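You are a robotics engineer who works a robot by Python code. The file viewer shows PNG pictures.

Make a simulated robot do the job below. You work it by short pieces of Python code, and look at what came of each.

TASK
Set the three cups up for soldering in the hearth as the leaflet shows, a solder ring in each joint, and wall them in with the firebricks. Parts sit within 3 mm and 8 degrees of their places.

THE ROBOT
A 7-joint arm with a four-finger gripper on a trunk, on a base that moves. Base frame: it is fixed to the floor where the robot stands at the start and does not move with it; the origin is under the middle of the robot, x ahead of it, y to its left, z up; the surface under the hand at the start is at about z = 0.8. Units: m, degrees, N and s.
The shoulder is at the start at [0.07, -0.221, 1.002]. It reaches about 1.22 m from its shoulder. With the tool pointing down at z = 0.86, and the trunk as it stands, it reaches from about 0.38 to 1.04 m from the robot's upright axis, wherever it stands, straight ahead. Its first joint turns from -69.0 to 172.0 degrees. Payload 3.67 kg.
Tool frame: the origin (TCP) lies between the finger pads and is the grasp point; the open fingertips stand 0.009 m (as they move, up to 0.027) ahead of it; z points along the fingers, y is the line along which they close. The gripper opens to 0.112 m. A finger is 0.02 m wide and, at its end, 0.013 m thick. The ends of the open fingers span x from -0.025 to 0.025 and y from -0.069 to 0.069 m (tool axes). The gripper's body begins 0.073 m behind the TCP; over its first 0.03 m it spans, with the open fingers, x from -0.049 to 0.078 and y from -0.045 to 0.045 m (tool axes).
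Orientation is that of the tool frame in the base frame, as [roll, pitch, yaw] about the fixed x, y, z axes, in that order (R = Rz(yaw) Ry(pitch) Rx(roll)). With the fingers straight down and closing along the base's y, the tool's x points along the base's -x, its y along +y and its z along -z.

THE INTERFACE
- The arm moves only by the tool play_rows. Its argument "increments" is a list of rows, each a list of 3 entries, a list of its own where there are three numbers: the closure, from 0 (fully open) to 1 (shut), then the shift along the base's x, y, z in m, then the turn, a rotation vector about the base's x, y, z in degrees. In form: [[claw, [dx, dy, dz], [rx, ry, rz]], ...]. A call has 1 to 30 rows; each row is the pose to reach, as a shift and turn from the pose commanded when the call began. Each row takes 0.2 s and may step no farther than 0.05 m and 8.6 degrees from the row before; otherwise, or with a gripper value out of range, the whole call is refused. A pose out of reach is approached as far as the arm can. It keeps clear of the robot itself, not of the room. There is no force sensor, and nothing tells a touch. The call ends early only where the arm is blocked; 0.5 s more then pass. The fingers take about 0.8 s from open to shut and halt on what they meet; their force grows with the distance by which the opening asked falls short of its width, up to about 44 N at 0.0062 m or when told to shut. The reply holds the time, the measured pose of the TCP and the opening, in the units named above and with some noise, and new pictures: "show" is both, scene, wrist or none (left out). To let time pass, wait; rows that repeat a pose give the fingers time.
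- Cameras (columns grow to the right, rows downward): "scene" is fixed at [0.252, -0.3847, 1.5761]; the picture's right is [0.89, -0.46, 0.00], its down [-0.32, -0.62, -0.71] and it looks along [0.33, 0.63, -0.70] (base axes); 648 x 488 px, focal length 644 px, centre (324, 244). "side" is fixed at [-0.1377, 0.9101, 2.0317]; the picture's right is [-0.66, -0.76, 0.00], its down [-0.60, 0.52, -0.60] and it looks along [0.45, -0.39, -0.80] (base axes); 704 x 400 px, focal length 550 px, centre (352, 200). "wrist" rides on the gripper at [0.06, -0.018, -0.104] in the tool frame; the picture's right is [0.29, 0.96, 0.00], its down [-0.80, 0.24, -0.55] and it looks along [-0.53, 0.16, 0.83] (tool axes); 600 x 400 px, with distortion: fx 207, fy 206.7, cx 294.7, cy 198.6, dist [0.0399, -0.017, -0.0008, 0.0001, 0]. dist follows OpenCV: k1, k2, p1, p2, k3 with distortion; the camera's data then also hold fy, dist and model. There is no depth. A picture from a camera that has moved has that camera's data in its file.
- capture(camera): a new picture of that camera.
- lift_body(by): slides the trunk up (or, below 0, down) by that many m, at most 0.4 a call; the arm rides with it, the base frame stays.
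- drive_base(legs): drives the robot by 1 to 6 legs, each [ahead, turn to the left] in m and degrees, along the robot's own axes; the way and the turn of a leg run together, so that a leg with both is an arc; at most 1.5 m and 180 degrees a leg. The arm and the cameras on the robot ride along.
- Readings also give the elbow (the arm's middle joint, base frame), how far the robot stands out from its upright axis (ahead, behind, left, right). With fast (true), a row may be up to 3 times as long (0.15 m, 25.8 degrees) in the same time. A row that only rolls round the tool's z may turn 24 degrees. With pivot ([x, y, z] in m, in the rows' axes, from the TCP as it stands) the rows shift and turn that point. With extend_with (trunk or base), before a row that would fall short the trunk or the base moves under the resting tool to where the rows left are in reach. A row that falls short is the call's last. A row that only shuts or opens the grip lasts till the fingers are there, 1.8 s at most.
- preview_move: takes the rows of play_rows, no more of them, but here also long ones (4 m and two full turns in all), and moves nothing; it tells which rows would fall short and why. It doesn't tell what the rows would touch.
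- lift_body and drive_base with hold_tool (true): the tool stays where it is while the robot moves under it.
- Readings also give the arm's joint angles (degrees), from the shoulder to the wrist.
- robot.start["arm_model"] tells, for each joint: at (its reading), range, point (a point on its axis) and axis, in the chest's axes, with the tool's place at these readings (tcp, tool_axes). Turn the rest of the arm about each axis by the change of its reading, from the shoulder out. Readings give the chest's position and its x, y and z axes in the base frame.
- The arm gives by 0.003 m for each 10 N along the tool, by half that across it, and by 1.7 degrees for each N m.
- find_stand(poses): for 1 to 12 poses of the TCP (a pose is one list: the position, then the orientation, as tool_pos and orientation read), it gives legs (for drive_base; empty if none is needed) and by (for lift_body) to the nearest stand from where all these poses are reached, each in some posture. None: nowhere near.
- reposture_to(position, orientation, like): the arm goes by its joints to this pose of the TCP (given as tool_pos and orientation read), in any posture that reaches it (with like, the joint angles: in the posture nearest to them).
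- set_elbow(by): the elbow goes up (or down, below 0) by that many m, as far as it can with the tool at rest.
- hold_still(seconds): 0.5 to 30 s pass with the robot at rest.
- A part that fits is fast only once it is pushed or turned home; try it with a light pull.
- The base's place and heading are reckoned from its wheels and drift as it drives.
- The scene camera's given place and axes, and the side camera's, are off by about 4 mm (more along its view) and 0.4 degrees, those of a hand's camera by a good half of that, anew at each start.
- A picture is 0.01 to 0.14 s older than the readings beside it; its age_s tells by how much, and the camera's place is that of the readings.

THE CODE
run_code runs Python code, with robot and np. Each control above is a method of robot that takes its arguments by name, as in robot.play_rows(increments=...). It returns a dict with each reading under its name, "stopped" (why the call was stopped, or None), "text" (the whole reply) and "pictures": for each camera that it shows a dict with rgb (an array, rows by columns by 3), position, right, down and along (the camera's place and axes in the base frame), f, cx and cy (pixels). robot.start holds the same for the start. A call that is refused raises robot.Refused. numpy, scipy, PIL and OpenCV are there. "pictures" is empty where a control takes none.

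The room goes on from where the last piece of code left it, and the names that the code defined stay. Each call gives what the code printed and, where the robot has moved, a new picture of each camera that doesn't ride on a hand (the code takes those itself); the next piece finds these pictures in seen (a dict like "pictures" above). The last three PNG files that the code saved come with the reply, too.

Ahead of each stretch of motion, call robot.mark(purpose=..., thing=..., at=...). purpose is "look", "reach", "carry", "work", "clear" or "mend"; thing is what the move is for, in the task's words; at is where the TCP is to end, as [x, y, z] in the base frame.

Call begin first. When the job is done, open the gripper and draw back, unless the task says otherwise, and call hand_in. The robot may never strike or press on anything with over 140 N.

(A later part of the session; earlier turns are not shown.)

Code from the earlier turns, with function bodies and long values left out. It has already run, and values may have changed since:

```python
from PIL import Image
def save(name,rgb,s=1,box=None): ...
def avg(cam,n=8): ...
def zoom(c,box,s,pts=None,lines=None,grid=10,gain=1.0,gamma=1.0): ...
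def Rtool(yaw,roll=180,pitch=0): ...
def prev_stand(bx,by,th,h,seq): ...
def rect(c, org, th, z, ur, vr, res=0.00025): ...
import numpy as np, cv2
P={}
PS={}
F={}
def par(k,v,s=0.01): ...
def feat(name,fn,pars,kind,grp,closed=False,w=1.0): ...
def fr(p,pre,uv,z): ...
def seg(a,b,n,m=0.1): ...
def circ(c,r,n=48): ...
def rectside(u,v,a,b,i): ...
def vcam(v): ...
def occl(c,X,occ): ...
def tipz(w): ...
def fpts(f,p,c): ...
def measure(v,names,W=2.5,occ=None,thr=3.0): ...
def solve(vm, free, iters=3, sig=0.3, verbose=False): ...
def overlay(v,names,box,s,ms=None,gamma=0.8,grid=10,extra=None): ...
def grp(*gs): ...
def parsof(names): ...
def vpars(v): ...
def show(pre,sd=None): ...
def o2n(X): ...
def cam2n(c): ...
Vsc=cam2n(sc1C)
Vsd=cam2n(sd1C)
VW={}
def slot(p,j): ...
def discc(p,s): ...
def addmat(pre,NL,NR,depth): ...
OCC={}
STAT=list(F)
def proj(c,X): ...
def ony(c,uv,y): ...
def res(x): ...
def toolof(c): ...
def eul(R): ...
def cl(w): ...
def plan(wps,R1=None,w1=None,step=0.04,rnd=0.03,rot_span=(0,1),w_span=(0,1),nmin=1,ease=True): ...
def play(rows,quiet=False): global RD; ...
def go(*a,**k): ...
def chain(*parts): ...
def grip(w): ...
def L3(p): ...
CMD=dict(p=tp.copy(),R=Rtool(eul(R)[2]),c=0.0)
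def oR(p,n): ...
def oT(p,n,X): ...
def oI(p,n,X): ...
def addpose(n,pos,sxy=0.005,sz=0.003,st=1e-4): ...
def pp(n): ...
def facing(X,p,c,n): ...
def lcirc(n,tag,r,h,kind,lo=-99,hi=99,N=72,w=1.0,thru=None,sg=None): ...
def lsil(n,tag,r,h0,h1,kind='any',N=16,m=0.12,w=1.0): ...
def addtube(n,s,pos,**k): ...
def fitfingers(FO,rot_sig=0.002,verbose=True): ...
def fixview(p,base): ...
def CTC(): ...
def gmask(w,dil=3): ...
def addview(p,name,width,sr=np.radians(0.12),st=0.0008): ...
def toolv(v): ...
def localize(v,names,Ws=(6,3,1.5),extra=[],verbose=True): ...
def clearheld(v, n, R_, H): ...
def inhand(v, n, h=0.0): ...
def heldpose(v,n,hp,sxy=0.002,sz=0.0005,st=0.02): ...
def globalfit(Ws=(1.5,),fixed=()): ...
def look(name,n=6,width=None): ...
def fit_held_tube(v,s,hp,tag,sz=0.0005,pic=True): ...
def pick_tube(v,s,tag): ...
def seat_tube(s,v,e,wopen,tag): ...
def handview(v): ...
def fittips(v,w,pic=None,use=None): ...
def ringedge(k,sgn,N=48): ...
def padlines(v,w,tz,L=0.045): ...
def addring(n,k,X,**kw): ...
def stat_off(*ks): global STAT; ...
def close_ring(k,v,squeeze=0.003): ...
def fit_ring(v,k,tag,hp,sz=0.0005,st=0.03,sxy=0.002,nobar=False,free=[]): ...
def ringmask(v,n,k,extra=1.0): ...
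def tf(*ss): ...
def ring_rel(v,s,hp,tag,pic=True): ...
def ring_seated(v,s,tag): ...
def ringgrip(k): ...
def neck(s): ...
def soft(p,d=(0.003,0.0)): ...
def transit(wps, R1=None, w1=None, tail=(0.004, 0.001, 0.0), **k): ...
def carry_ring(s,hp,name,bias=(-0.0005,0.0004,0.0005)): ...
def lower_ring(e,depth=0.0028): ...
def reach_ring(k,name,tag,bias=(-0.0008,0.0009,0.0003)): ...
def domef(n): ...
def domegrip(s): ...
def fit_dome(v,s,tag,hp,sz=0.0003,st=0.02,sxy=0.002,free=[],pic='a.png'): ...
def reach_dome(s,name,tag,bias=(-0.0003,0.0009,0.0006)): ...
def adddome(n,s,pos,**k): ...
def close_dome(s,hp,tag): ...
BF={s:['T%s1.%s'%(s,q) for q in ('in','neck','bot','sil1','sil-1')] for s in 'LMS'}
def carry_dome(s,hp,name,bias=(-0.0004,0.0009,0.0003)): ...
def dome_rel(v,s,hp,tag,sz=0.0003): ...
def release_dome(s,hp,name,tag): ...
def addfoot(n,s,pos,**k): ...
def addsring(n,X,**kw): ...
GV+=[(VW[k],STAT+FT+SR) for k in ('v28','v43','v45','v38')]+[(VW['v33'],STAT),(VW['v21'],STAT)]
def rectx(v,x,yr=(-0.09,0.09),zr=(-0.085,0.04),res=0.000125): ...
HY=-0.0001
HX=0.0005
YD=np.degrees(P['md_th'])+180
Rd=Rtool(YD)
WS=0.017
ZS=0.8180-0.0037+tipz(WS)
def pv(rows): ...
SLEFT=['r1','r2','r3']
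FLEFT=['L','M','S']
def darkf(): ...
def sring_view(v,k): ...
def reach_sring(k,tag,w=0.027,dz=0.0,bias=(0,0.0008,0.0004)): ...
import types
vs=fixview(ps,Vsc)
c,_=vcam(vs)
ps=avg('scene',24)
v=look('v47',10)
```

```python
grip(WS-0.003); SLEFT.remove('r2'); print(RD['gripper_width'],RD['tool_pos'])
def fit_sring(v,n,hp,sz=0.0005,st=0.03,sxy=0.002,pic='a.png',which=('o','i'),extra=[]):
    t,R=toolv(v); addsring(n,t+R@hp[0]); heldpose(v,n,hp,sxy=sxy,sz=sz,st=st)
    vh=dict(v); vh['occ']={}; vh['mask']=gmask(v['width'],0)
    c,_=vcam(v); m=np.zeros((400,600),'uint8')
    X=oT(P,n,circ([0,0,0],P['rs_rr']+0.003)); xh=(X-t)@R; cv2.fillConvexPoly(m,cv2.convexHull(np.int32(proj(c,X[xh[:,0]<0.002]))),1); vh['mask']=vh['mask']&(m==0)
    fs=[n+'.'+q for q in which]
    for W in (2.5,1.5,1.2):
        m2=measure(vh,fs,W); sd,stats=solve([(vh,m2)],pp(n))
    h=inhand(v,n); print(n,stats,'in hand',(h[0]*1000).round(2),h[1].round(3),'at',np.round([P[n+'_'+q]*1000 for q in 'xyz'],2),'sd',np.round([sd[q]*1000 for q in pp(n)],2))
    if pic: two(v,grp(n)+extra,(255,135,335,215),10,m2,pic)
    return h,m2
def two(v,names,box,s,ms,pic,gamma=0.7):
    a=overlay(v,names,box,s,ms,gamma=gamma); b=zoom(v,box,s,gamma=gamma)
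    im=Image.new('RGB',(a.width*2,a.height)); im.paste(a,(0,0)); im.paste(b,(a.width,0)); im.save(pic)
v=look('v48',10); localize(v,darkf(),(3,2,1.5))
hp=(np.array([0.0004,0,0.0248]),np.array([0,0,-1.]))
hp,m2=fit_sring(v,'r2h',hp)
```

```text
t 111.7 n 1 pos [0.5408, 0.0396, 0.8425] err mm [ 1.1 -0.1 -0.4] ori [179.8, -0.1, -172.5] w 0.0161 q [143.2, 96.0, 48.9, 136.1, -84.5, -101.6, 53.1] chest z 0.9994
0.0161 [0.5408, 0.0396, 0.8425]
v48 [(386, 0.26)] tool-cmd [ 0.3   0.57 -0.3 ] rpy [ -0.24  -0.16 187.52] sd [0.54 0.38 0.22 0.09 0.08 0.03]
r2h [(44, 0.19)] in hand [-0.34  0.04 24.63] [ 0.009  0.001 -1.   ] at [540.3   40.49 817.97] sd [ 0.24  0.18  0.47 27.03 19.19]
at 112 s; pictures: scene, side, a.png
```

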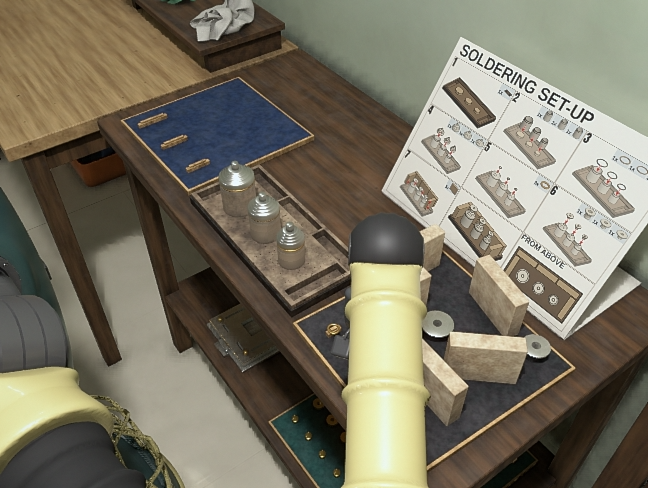

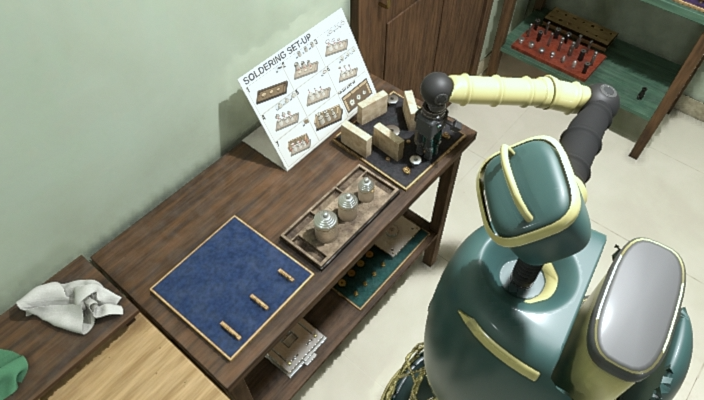

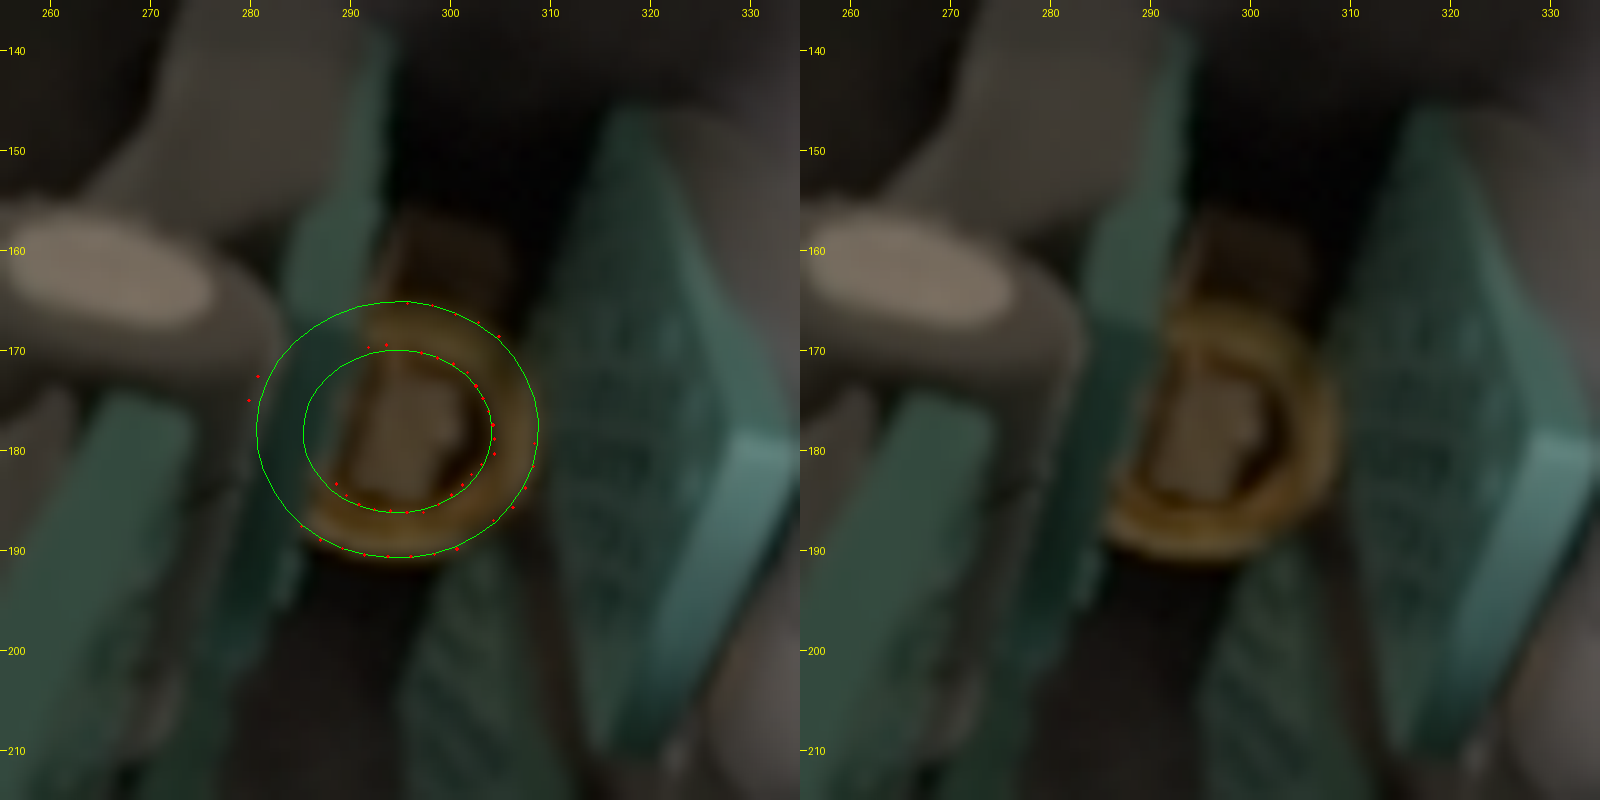

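```python
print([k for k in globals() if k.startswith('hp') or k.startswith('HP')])
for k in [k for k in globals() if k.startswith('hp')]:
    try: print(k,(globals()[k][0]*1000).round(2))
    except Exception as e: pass
print(sorted({k[:-2] for k in P if k.endswith('_x')}))
print(ZS,WS,tipz(0.016),tipz(0.027),tipz(0.021), P['r1e_z'],P['r2e_z'],P['r3e_z'],PS['r2e_z'])
for k,v_ in VW.items():
    t,R=toolv(v_); print(k,t.round(4),round(v_['width'],4),eul(R).round(1))
```

```text
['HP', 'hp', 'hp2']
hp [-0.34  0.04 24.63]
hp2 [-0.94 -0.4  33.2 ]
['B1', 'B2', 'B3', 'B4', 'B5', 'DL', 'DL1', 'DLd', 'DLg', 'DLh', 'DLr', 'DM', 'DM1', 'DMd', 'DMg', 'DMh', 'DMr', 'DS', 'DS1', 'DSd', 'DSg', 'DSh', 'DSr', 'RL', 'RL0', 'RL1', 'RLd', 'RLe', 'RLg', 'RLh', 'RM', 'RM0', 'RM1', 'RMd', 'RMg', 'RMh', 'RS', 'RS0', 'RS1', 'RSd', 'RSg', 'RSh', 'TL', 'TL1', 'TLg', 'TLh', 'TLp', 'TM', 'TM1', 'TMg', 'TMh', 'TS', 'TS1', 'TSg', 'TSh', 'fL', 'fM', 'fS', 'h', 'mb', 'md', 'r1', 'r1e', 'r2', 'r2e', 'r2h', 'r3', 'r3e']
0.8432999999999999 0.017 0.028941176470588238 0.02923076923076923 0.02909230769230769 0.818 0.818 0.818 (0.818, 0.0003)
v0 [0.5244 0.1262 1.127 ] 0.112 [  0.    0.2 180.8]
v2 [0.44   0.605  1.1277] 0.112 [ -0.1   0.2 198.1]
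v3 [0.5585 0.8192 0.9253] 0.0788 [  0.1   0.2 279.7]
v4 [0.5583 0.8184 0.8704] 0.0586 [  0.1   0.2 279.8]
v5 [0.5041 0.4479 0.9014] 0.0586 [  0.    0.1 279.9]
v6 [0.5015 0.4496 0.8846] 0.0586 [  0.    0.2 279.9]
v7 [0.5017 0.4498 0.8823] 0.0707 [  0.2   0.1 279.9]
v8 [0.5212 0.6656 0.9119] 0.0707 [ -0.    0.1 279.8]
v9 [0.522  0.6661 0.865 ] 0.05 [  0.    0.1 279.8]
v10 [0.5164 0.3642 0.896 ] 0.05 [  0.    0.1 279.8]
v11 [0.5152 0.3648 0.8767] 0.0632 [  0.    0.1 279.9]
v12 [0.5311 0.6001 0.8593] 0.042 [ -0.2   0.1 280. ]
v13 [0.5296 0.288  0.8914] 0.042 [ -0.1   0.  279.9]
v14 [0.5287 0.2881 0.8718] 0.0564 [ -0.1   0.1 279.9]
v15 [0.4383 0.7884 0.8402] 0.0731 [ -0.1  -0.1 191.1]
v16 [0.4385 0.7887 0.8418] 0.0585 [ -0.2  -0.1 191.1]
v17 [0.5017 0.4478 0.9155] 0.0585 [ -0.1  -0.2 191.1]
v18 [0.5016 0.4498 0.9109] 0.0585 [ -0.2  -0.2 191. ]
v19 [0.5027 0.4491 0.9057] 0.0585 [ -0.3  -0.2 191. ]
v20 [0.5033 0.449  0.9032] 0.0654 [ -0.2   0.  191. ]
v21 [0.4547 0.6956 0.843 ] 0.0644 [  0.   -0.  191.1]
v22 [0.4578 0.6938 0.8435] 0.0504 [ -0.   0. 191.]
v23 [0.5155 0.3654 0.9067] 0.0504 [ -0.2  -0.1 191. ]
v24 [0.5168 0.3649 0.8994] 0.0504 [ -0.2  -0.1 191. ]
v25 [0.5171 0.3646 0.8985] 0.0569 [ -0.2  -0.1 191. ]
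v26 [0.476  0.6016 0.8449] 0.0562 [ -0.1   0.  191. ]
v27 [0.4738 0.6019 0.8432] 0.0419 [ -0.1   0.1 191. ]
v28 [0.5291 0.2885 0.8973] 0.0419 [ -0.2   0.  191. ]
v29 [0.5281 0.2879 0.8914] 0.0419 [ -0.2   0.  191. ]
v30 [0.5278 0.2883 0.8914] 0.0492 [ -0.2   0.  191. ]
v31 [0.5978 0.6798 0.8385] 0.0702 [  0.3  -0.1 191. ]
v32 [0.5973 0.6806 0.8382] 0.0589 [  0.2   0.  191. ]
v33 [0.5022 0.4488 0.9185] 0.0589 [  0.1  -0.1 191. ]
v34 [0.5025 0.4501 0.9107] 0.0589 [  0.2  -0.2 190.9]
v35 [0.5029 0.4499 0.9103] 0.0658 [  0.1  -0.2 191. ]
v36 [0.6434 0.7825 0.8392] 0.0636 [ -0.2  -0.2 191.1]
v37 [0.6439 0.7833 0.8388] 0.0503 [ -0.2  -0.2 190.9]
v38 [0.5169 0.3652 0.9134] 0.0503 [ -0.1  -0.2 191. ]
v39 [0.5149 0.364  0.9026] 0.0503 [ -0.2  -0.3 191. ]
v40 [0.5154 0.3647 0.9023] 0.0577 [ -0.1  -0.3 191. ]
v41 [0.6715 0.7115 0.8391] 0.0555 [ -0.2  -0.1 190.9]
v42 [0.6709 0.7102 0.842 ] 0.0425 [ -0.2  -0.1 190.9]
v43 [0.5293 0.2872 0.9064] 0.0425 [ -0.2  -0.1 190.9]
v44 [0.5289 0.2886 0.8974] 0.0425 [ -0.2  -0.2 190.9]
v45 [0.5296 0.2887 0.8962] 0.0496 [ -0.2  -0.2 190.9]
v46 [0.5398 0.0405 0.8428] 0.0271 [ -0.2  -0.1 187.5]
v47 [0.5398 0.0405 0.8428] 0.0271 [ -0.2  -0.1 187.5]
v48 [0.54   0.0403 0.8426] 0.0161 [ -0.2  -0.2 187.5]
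at 112 s; pictures: none, as the robot has not moved
```

```python
for n,tag in [('TLg','v4'),('TLh','v5'),('TMg','v9'),('TMh','v10'),('TSg','v12'),('TSh','v13'),('RLg','v16'),('RLh','v17'),('RMg','v22'),('RMh','v23'),('RSg','v27'),('RSh','v28'),('DLg','v32'),('DLh','v33'),('DMg','v37'),('DMh','v38'),('DSg','v42'),('DSh','v43')]:
    h=inhand(VW[tag],n); print(n,(h[0]*1000).round(2),h[1].round(3))
# triangulate ring heights
def tryfit(vn,free,Ws=(2,1.5,1.2),keep=False):
    old=dict(P); oldS=dict(PS)
    for k in free: PS[k]=(P[k],0.01 if not k.endswith(('_ax','_ay')) else 0.03)
    for W in Ws:
        vm=[(v_,measure(v_,n,W)) for v_,n in vn]; sd,stats=solve(vm,free)
    print(stats,{k:(round(P[k]*1000,2),round(sd[k]*1000,2)) for k in free})
    out={k:P[k] for k in free}
    if not keep: P.update(old)
    PS.update(oldS); return out,vm
for k in ('r1e','r2e','r3e'):
    vn=[(VW['v47'],[k+'.o']),(VW['v0'],[k+'.o']),(Vsc,[k+'.o']),(Vsd,[k+'.o']),(vs,[k+'.o'])][:5 if k=='r1e' else 4]
    tryfit(vn,[k+'_x',k+'_y',k+'_z'])
```

```text
TLg [ 0.23  0.83 61.97] [ 0.001 -0.001 -1.   ]
TLh [ 1.24 -0.09 61.71] [ 0.002 -0.001 -1.   ]
TMg [-0.35 -0.47 55.95] [ 0.002 -0.003 -1.   ]
TMh [-0.12 -0.72 56.28] [-0.002 -0.001 -1.   ]
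TSg [-0.48 -0.36 50.79] [ 0.005 -0.002 -1.   ]
TSh [-0.31 -0.83 50.54] [ 0.     0.002 -1.   ]
RLg [-0.42 -0.13 24.72] [ 0.034  0.011 -0.999]
RLh [ 0.27  0.61 23.24] [ 0.008  0.008 -1.   ]
RMg [ 0.13 -0.27 25.27] [ 0.02   0.024 -1.   ]
RMh [ 0.1  -0.14 25.07] [ 0.016  0.035 -0.999]
RSg [-0.63 -0.32 24.7 ] [ 0.03   0.014 -0.999]
RSh [-0.77  0.56 24.61] [ 0.017  0.038 -0.999]
DLg [ 0.58 -0.29 29.53] [ 0.004  0.001 -1.   ]
DLh [ 0.95  0.37 29.03] [ 0.003 -0.006 -1.   ]
DMg [-0.88 -0.43 30.59] [-0.012  0.005 -1.   ]
DMh [-0.86  0.24 30.42] [-0.015 -0.001 -1.   ]
DSg [-0.66 -0.43 33.22] [-0.002  0.005 -1.   ]
DSh [-0.29  0.16 32.66] [-0.006  0.003 -1.   ]
[(11, 0.08), (23, 0.23), (22, 0.24), (22, 0.53), (22, 0.24)] {'r1e_x': (np.float64(527.48), np.float64(0.19)), 'r1e_y': (np.float64(135.12), np.float64(0.33)), 'r1e_z': (np.float64(817.28), np.float64(0.35))}
[(20, 0.12), (22, 0.14), (22, 0.32), (22, 0.16)] {'r2e_x': (np.float64(539.05), np.float64(0.22)), 'r2e_y': (np.float64(40.48), np.float64(0.11)), 'r2e_z': (np.float64(818.55), np.float64(0.44))}
[(20, 0.46), (22, 0.29), (22, 0.49), (15, 0.18)] {'r3e_x': (np.float64(551.49), np.float64(0.18)), 'r3e_y': (np.float64(-53.73), np.float64(0.14)), 'r3e_z': (np.float64(817.17), np.float64(0.27))}
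at 112 s; pictures: none, as the robot has not moved
```

```python
HX=-0.0003; HY=0.0
psd=avg('side',12); vsd=fixview(psd,Vsd)
for k in ('DL1','DM1','DS1'): vsd['occ'].pop(k,None)
BALL=sum([[f for f in BF[q] if f[-3:] in ('bot','il1','l-1')] for q in 'LMS'],[]); print(BALL)
for tag in ('v35','v40','v45'): localize(VW[tag],STAT+['TL1.bot','TM1.bot','TS1.bot'] if False else list(VW[tag]['ms'].keys()),(1.5,1.2))
def freeview(v,mask=True):
    w=dict(v); w['occ']={}; 
    return w
for s,tags in (('L',['v35','v38','v40']),('M',['v40','v43','v45']),('S',['v45'])):
    n='D'+s+'1'; print(s,np.round([P[q]*1000 for q in pp(n)],2))
    vn=[(freeview(VW[t]),domef(n)) for t in tags]+[(vs,domef(n)),(vsd,domef(n))]
    out,vm=tryfit(vn,pp(n))
    out,vm=tryfit(vn[:-2],pp(n))
    out,vm=tryfit(vn[-2:],pp(n)[:3])
```

```text
['TL1.bot', 'TL1.sil1', 'TL1.sil-1', 'TM1.bot', 'TM1.sil1', 'TM1.sil-1', 'TS1.bot', 'TS1.sil1', 'TS1.sil-1']
v35 [(478, 0.13)] tool-cmd [-0.85  0.21  0.46] rpy [  0.09  -0.07 190.96] sd [0.39 0.18 0.15 0.06 0.08 0.03]
v40 [(487, 0.12)] tool-cmd [0.35 0.65 0.31] rpy [ -0.09  -0.17 190.97] sd [0.3  0.16 0.17 0.06 0.07 0.03]
v45 [(398, 0.12)] tool-cmd [ 0.61  0.84 -0.02] rpy [ -0.16  -0.16 190.92] sd [0.34 0.17 0.19 0.06 0.08 0.03]
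L [502.47 449.67 879.63  -1.85   1.3 ]
[(75, 0.17), (26, 0.15), (21, 0.16), (23, 0.4), (45, 0.27)] {'DL1_x': (np.float64(502.27), np.float64(0.05)), 'DL1_y': (np.float64(449.26), np.float64(0.06)), 'DL1_z': (np.float64(879.52), np.float64(0.08)), 'DL1_ax': (np.float64(-14.31), np.float64(3.4)), 'DL1_ay': (np.float64(1.45), np.float64(3.01))}
[(74, 0.17), (25, 0.15), (21, 0.18)] {'DL1_x': (np.float64(502.26), np.float64(0.05)), 'DL1_y': (np.float64(449.26), np.float64(0.07)), 'DL1_z': (np.float64(879.54), np.float64(0.08)), 'DL1_ax': (np.float64(-14.89), np.float64(3.45)), 'DL1_ay': (np.float64(1.44), np.float64(3.04))}
[(28, 0.36), (23, 0.18)] {'DL1_x': (np.float64(502.67), np.float64(0.59)), 'DL1_y': (np.float64(450.04), np.float64(0.88)), 'DL1_z': (np.float64(877.87), np.float64(0.89))}
M [515.75 364.28 871.87  -9.44  19.25]
[(63, 0.41), (21, 0.15), (20, 0.17), (40, 0.31), (55, 0.26)] {'DM1_x': (np.float64(515.76), np.float64(0.06)), 'DM1_y': (np.float64(363.89), np.float64(0.09)), 'DM1_z': (np.float64(871.25), np.float64(0.11)), 'DM1_ax': (np.float64(-5.74), np.float64(4.94)), 'DM1_ay': (np.float64(6.57), np.float64(4.48))}
[(64, 0.42), (20, 0.17), (20, 0.17)] {'DM1_x': (np.float64(515.76), np.float64(0.07)), 'DM1_y': (np.float64(363.89), np.float64(0.09)), 'DM1_z': (np.float64(871.24), np.float64(0.12)), 'DM1_ax': (np.float64(-5.36), np.float64(5.07)), 'DM1_ay': (np.float64(6.99), np.float64(4.55))}
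[(41, 0.4), (57, 0.28)] {'DM1_x': (np.float64(515.9), np.float64(0.29)), 'DM1_y': (np.float64(363.66), np.float64(0.35)), 'DM1_z': (np.float64(871.26), np.float64(0.47))}
S [530.09 288.99 862.94  -0.34   6.  ]
[(64, 0.13), (41, 0.31), (37, 0.2)] {'DS1_x': (np.float64(529.69), np.float64(0.12)), 'DS1_y': (np.float64(288.43), np.float64(0.09)), 'DS1_z': (np.float64(863.03), np.float64(0.27)), 'DS1_ax': (np.float64(-0.27), np.float64(6.04)), 'DS1_ay': (np.float64(5.47), np.float64(5.42))}
[(66, 0.15)] {'DS1_x': (np.float64(529.76), np.float64(0.14)), 'DS1_y': (np.float64(288.41), np.float64(0.09)), 'DS1_z': (np.float64(862.93), np.float64(0.3)), 'DS1_ax': (np.float64(-0.93), np.float64(6.15)), 'DS1_ay': (np.float64(5.49), np.float64(5.7))}
[(41, 0.17), (39, 0.18)] {'DS1_x': (np.float64(529.32), np.float64(0.33)), 'DS1_y': (np.float64(288.8), np.float64(0.6)), 'DS1_z': (np.float64(862.69), np.float64(0.7))}
at 112 s; pictures: none, as the robot has not moved
```

```python
for s,tags in (('L',['v35','v38','v40']),('M',['v40','v43','v45']),('S',['v45'])):
    n='D'+s+'1'
    vn=[(freeview(VW[t]),domef(n)) for t in tags]+[(vs,domef(n)),(vsd,domef(n))]
    for q in ('_ax','_ay'): PS[n+q]=(0.0,0.005)
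    for q in ('_x','_y','_z'): PS[n+q]=(P[n+q],0.002)
    for W in (2,1.2):
        vm=[(v_,measure(v_,f,W)) for v_,f in vn]; sd,stats=solve(vm,pp(n))
    for q in ('_x','_y','_z'): PS[n+q]=(P[n+q],0.0005)
    print(s,np.round([P[q]*1000 for q in pp(n)],2))
def pin(s): return oT(P,'D'+s+'1',np.array([[0,0,P['sD_H']]]))[0]
print([pin(s).round(4) for s in 'LMS'])
def carry_sring(s,hp,bias=(0.0,0.0007,0.0002),go=True):
    N=pin(s); p0=CMD['p'].copy(); hov=N+[0,0,0.0045+hp[0][2]]-CMD['R'].apply(hp[0]*[1,1,0])-bias; zc=max(0.95,hov[2]+0.022)
    keep=dict(CMD); rows=plan([p0+[0,0,0.006]]); CMD['p']=rows[-1][1]
    rows+=transit([[p0[0],p0[1],zc],[hov[0],hov[1],zc],hov],rnd=0.035); CMD.update(keep)
    print(len(rows),pv(rows))
    if go:
        robot.mark(purpose='carry',thing='solder ring for the foot joint of the '+dict(L='large',M='middle',S='small')[s]+' cup',at=L3(hov-[0,0,0.011]))
        play(rows)
    return rows
rows=carry_sring('L',hp,go=False)
for c_,p_,R_ in rows: print(p_.round(4))
```

```text
L [502.31 449.29 879.47  -7.93   1.89]
M [515.8  363.97 871.18  -1.93   2.  ]
S [529.69 288.45 863.08  -0.48   1.61]
[array([0.5024, 0.4496, 0.9145]), array([0.5159, 0.364 , 0.9062]), array([0.5297, 0.2885, 0.8981])]
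22 every row is in reach
[0.5397 0.0397 0.8489]
[0.5397 0.0397 0.8524]
[0.5397 0.0397 0.8627]
[0.5397 0.0397 0.88  ]
[0.5397 0.0397 0.9043]
[0.5397 0.04   0.9354]
[0.5378 0.0609 0.9636]
[0.5342 0.1    0.9654]
[0.5306 0.1393 0.9654]
[0.5269 0.1786 0.9654]
[0.5233 0.2178 0.9654]
[0.5197 0.2571 0.9654]
[0.5161 0.2964 0.9654]
[0.5125 0.3357 0.9654]
[0.509  0.3733 0.9654]
[0.5061 0.4043 0.9654]
[0.5039 0.4284 0.9647]
[0.5024 0.4448 0.9598]
[0.502  0.4488 0.9508]
[0.502  0.4488 0.9474]
[0.502  0.4488 0.9444]
[0.502  0.4488 0.9434]
at 112 s; pictures: scene, side
```

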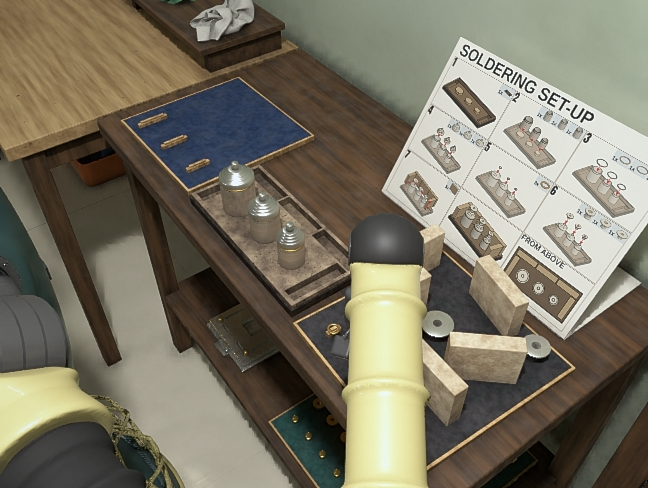

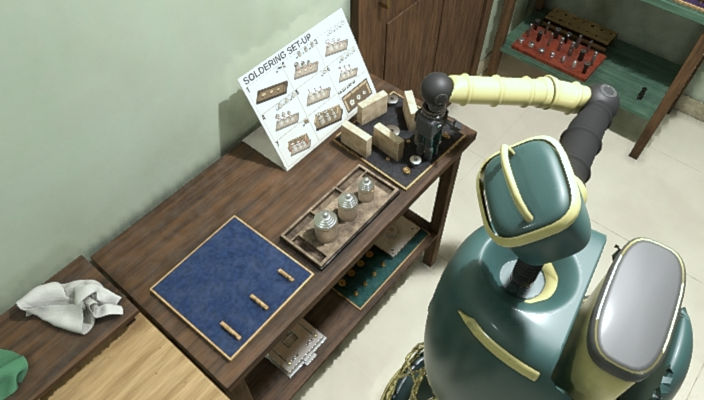

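```python
carry_sring('L',hp)
def sring_rel(v,s,hp,n,others=True):
    t,R=toolv(v); addsring(n,t+R@hp[0]); heldpose(v,n,hp)
    c,_=vcam(v); m=np.zeros((400,600),'uint8'); uv=proj(c,oT(P,n,circ([0,0,0],P['rs_rr'],72)))-0.5
    cv2.polylines(m,[np.int32(uv*16)],True,1,8,shift=4); v['mask']=gmask(v['width'],2)|(m>0)
    v['occ'].pop('D'+s+'1',None); v['occ'].pop('T'+s+'1',None)
    fs=STAT+[f for f in BALL if f[1]!=s]+[f for f in domef('D'+s+'1') if f.endswith(('bot','rim'))]
    ms=localize(v,fs,(3,2,1.2))
    h,m2=fit_sring(v,n,hp,sz=0.0003,st=0.02,sxy=0.0007,pic=None,which=('o',))
    t,R=toolv(v); e=t+R@hp[0]-pin(s); e2=np.array([P[n+'_'+q] for q in 'xyz'])-pin(s); print('ring - pin top: by hand',(e*1000).round(2),'by sight',(e2*1000).round(2))
    ms.update(m2); two(v,grp(n)+grp('D'+s+'1'),(245,130,345,230),8,ms,'a.png'); return e,e2
v=look('v49',10); e,e2=sring_rel(v,'L',hp,'r2c')
overlay(v,STAT+BALL,(0,0,600,300),2,v['ms'],grid=0).save('b.png')
```

```text
22 every row is in reach
t 116.4 n 22 pos [0.5026, 0.448, 0.9428] err mm [ 0.6 -0.8 -0.6] ori [179.9, -0.1, -173.0] w 0.0161 q [135.6, 34.3, 60.9, 125.9, -59.1, -70.2, 87.5] chest z 1.0026
v49 [(468, 0.1)] tool-cmd [-0.01  0.42  0.74] rpy [ -0.12   0.04 187.06] sd [0.42 0.18 0.15 0.08 0.11 0.04]
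r2c [(10, 0.42)] in hand [-1.44  0.08 24.5 ] [ 0.012  0.001 -1.   ] at [503.46 449.51 919.63] sd [ 0.25  0.24  0.29 19.86 19.84]
ring - pin top: by hand [ 0.   -0.23  5.04] by sight [ 1.09 -0.05  5.17]
at 116 s; pictures: scene, side, a.png, b.png
```

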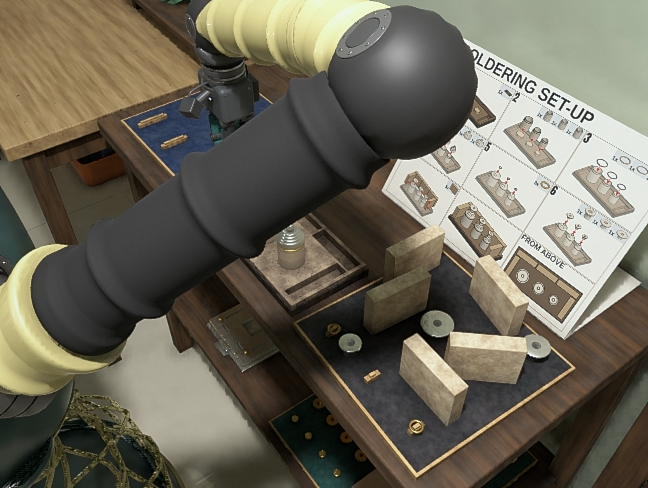

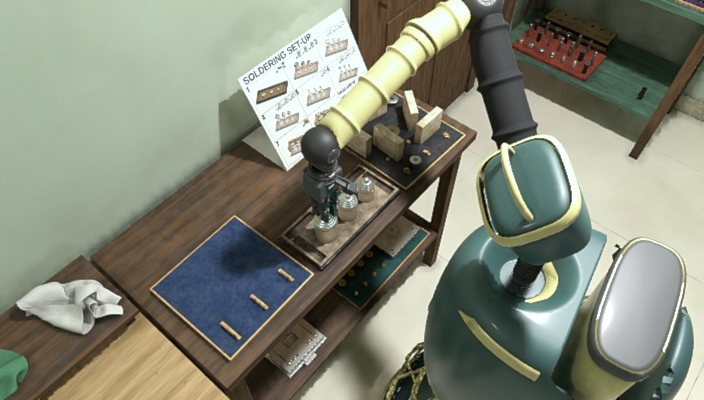

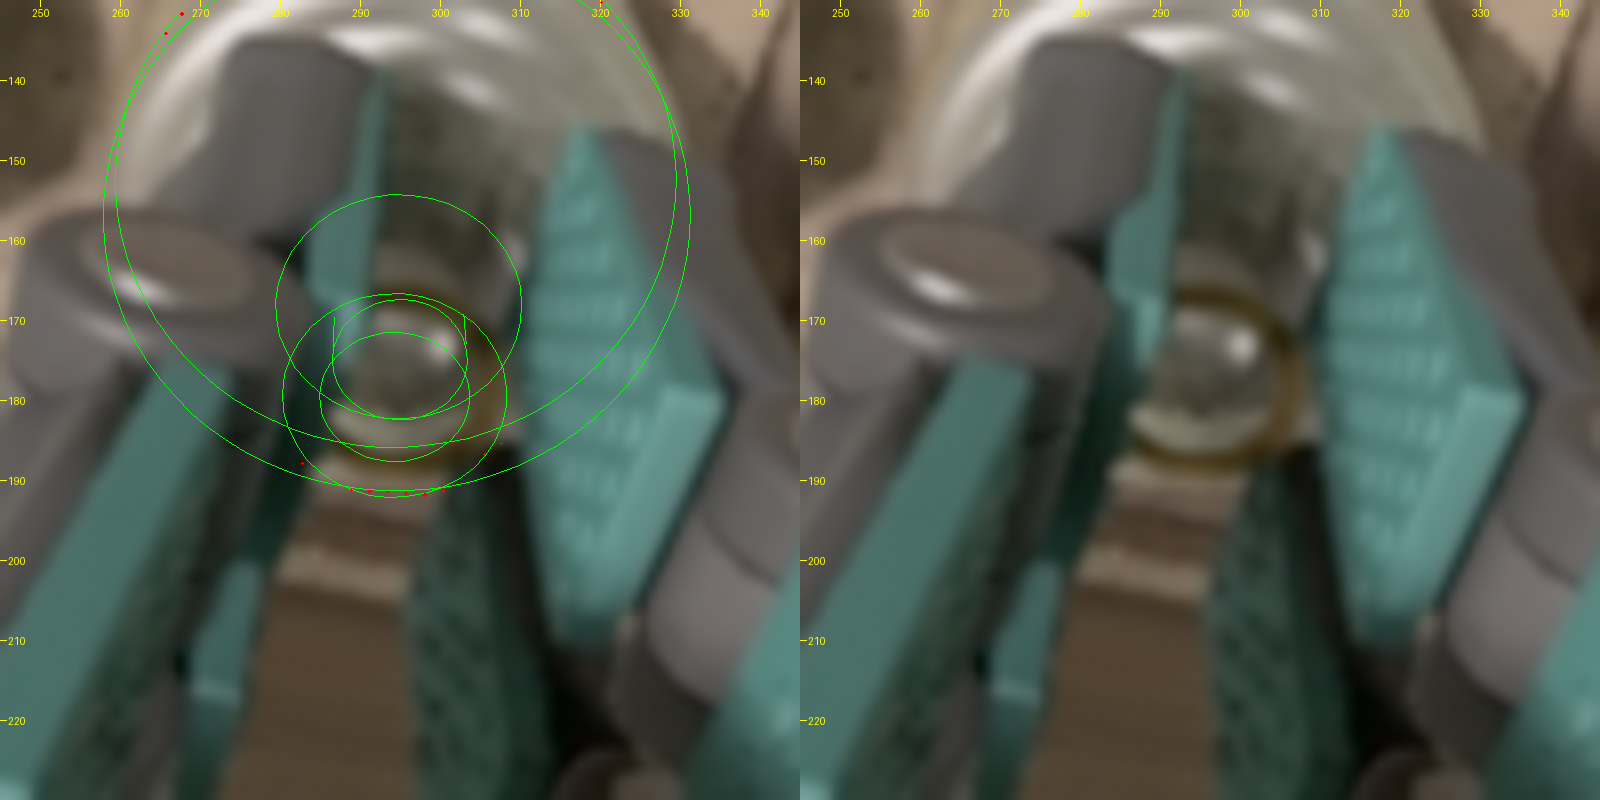

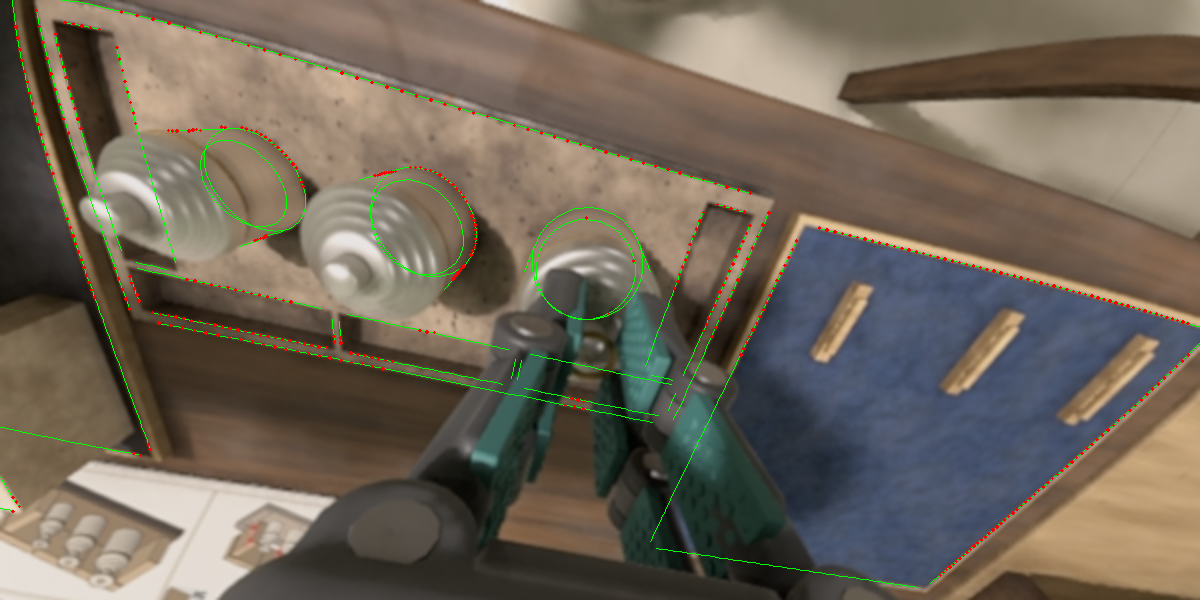

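```python
c,_=vcam(v)
def rings_at(n,specs): return [proj(c,oT(P,n,circ([0,0,h],r,48))) for r,h in specs]
box=(30,85,240,165)
L=rings_at('DM1',[(0.006,0.025),(0.006,0.023),(0.0115,0.024),(0.006,0.035)])+rings_at('DS1',[(0.006,0.025),(0.006,0.023),(0.0115,0.024),(0.006,0.035)])
a=zoom(v,box,8,lines=L); b=zoom(v,box,8)
im=Image.new('RGB',(a.width,a.height*2)); im.paste(a,(0,0)); im.paste(b,(0,a.height)); im.save('a.png')
```

```text
at 116 s; pictures: a.png
```

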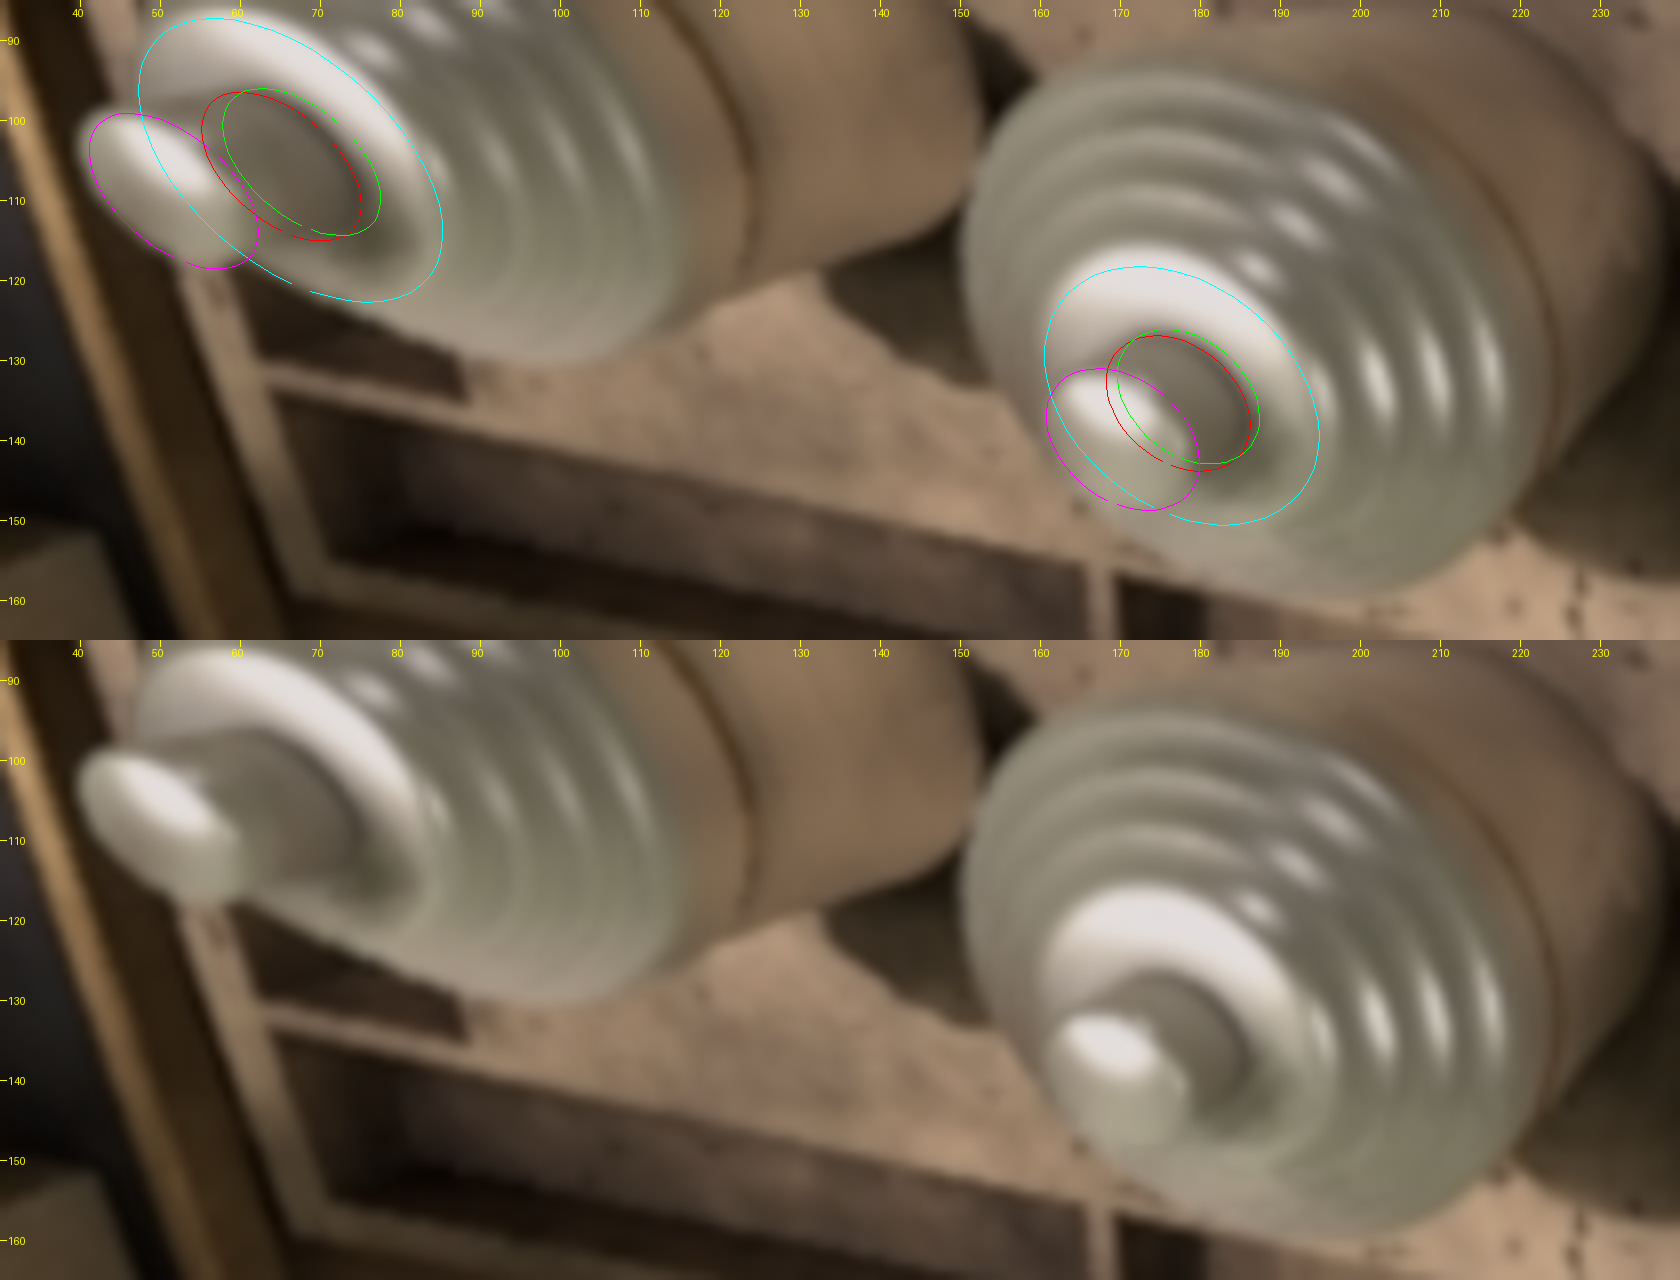

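```python
lower_ring(e,0.0047)
def sring_rel(v,s,hp,n,pic='a.png'):
    t,R=toolv(v); addsring(n,t+R@hp[0]); heldpose(v,n,hp)
    c,_=vcam(v); m=np.zeros((400,600),'uint8'); uv=proj(c,oT(P,n,circ([0,0,0],P['rs_rr'],72)))-0.5
    cv2.polylines(m,[np.int32(uv*16)],True,1,8,shift=4); v['mask']=gmask(v['width'],2)|(m>0)
    v['occ'].pop('D'+s+'1',None); v['occ'].pop('T'+s+'1',None)
    fs=STAT+[f for f in BALL if f[1]!=s]+[f for f in domef('D'+s+'1') if f.endswith(('bot','rim'))]
    ms=localize(v,fs,(3,2,1.2))
    t,R=toolv(v); heldpose(v,n,hp); e=t+R@hp[0]-pin(s); print('ring - pin top: by hand',(e*1000).round(2))
    two(v,grp(n)+['D'+s+'1.top'],(255,135,335,215),10,None,pic); return e
v=look('v50',10); e=sring_rel(v,'L',hp,'r2d')
```

```text
t 117.4 n 3 pos [0.5045, 0.4503, 0.9338] err mm [2.5 1.3 0.5] ori [179.9, -0.1, -173.0] w 0.0161 q [134.6, 34.2, 60.8, 126.3, -60.2, -69.7, 88.2] chest z 1.0034
v50 [(435, 0.11)] tool-cmd [0.3  0.7  0.99] rpy [ -0.06   0.02 187.01] sd [0.45 0.2  0.15 0.08 0.11 0.04]
ring - pin top: by hand [ 0.3   0.25 -4.75]
at 118 s; pictures: scene, side, a.png
```

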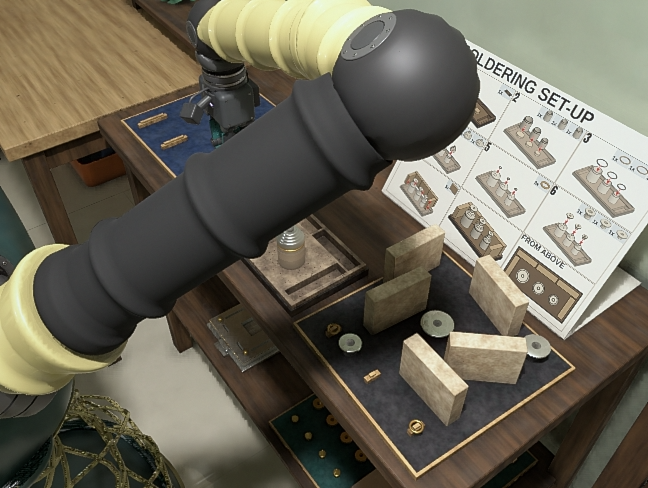

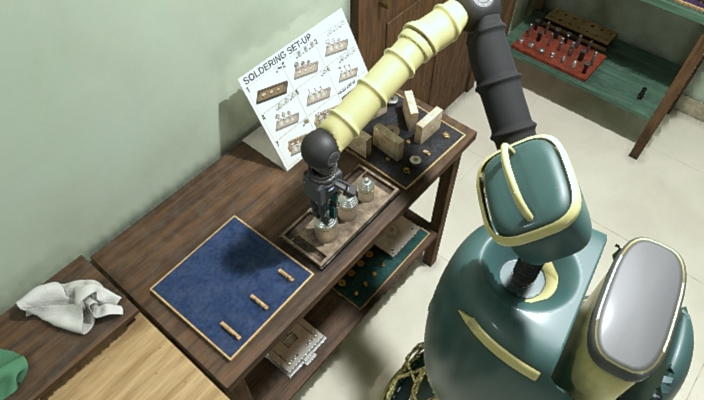

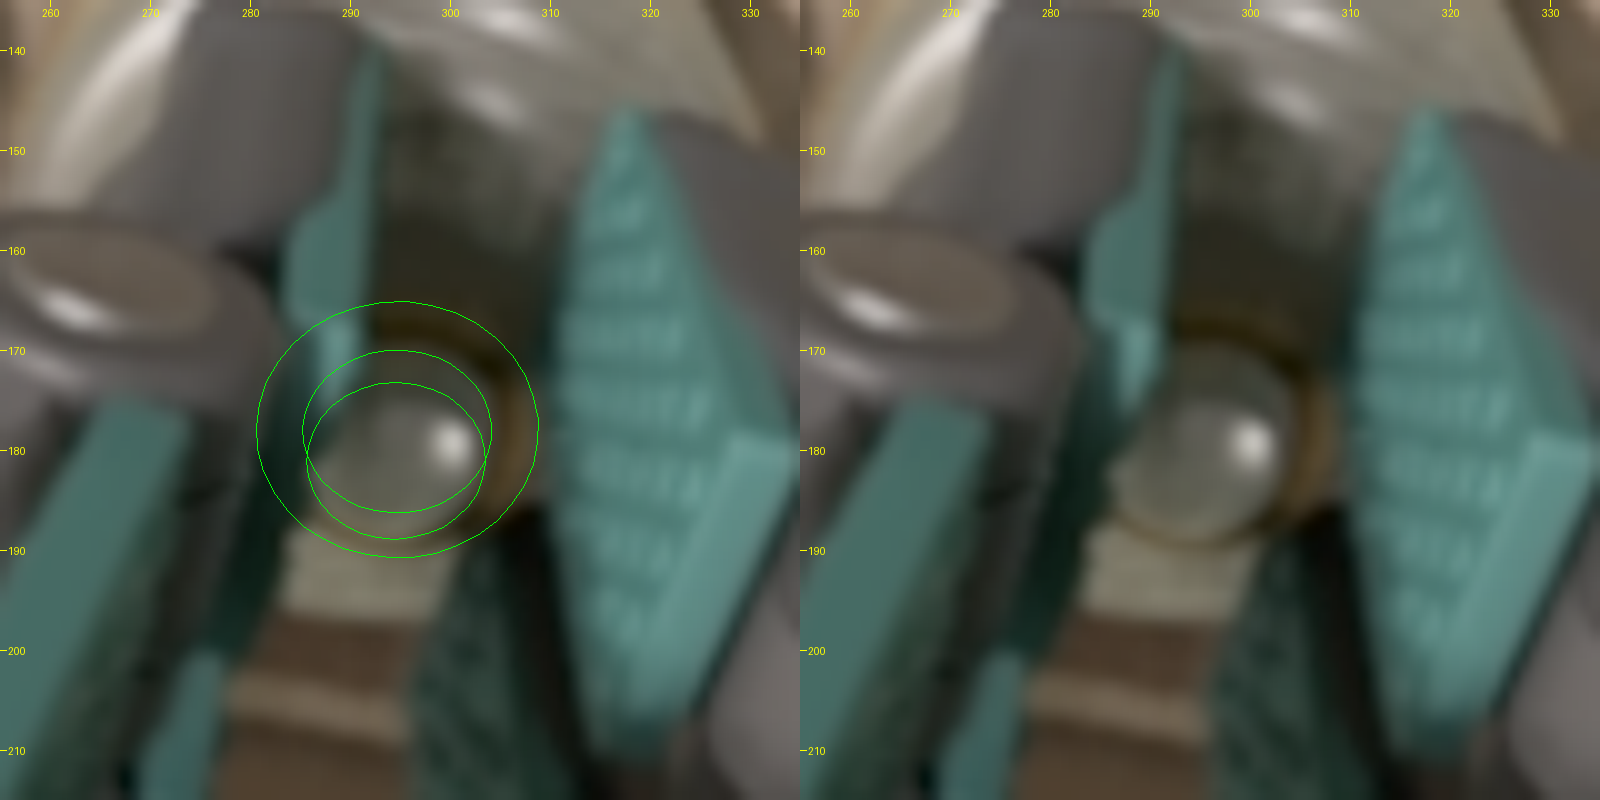

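```python
def release_sring(s,tag,w=0.027):
    robot.mark(purpose='clear',thing='solder ring for the foot joint of the '+dict(L='large',M='middle',S='small')[s]+' cup',at=L3(CMD['p']+[0,0,0.03]))
    grip(w); v=look(tag,10)
    v['occ'].pop('D'+s+'1',None); v['occ'].pop('T'+s+'1',None)
    localize(v,STAT+[f for f in BALL if f[1]!=s]+[f for f in domef('D'+s+'1') if f.endswith(('bot','rim'))],(3,2,1.2))
    n='q'+s; addsring(n,pin(s)-[0,0,0.010-0.0016]); two(v,grp(n)+['D'+s+'1.top'],(255,135,335,215),10,None,'a.png'); return v
v=release_sring('L','v51')
```

```text
t 118.3 n 1 pos [0.5027, 0.4501, 0.933] err mm [ 0.7  1.1 -0.3] ori [179.9, 0.1, -172.3] w 0.0274 q [134.5, 34.2, 60.8, 126.3, -60.3, -69.7, 87.8] chest z 1.0033
v51 [(436, 0.1)] tool-cmd [ 0.1   0.89 -0.12] rpy [ -0.05   0.   187.54] sd [0.45 0.2  0.15 0.08 0.11 0.04]
at 118 s; pictures: scene, side, a.png
```

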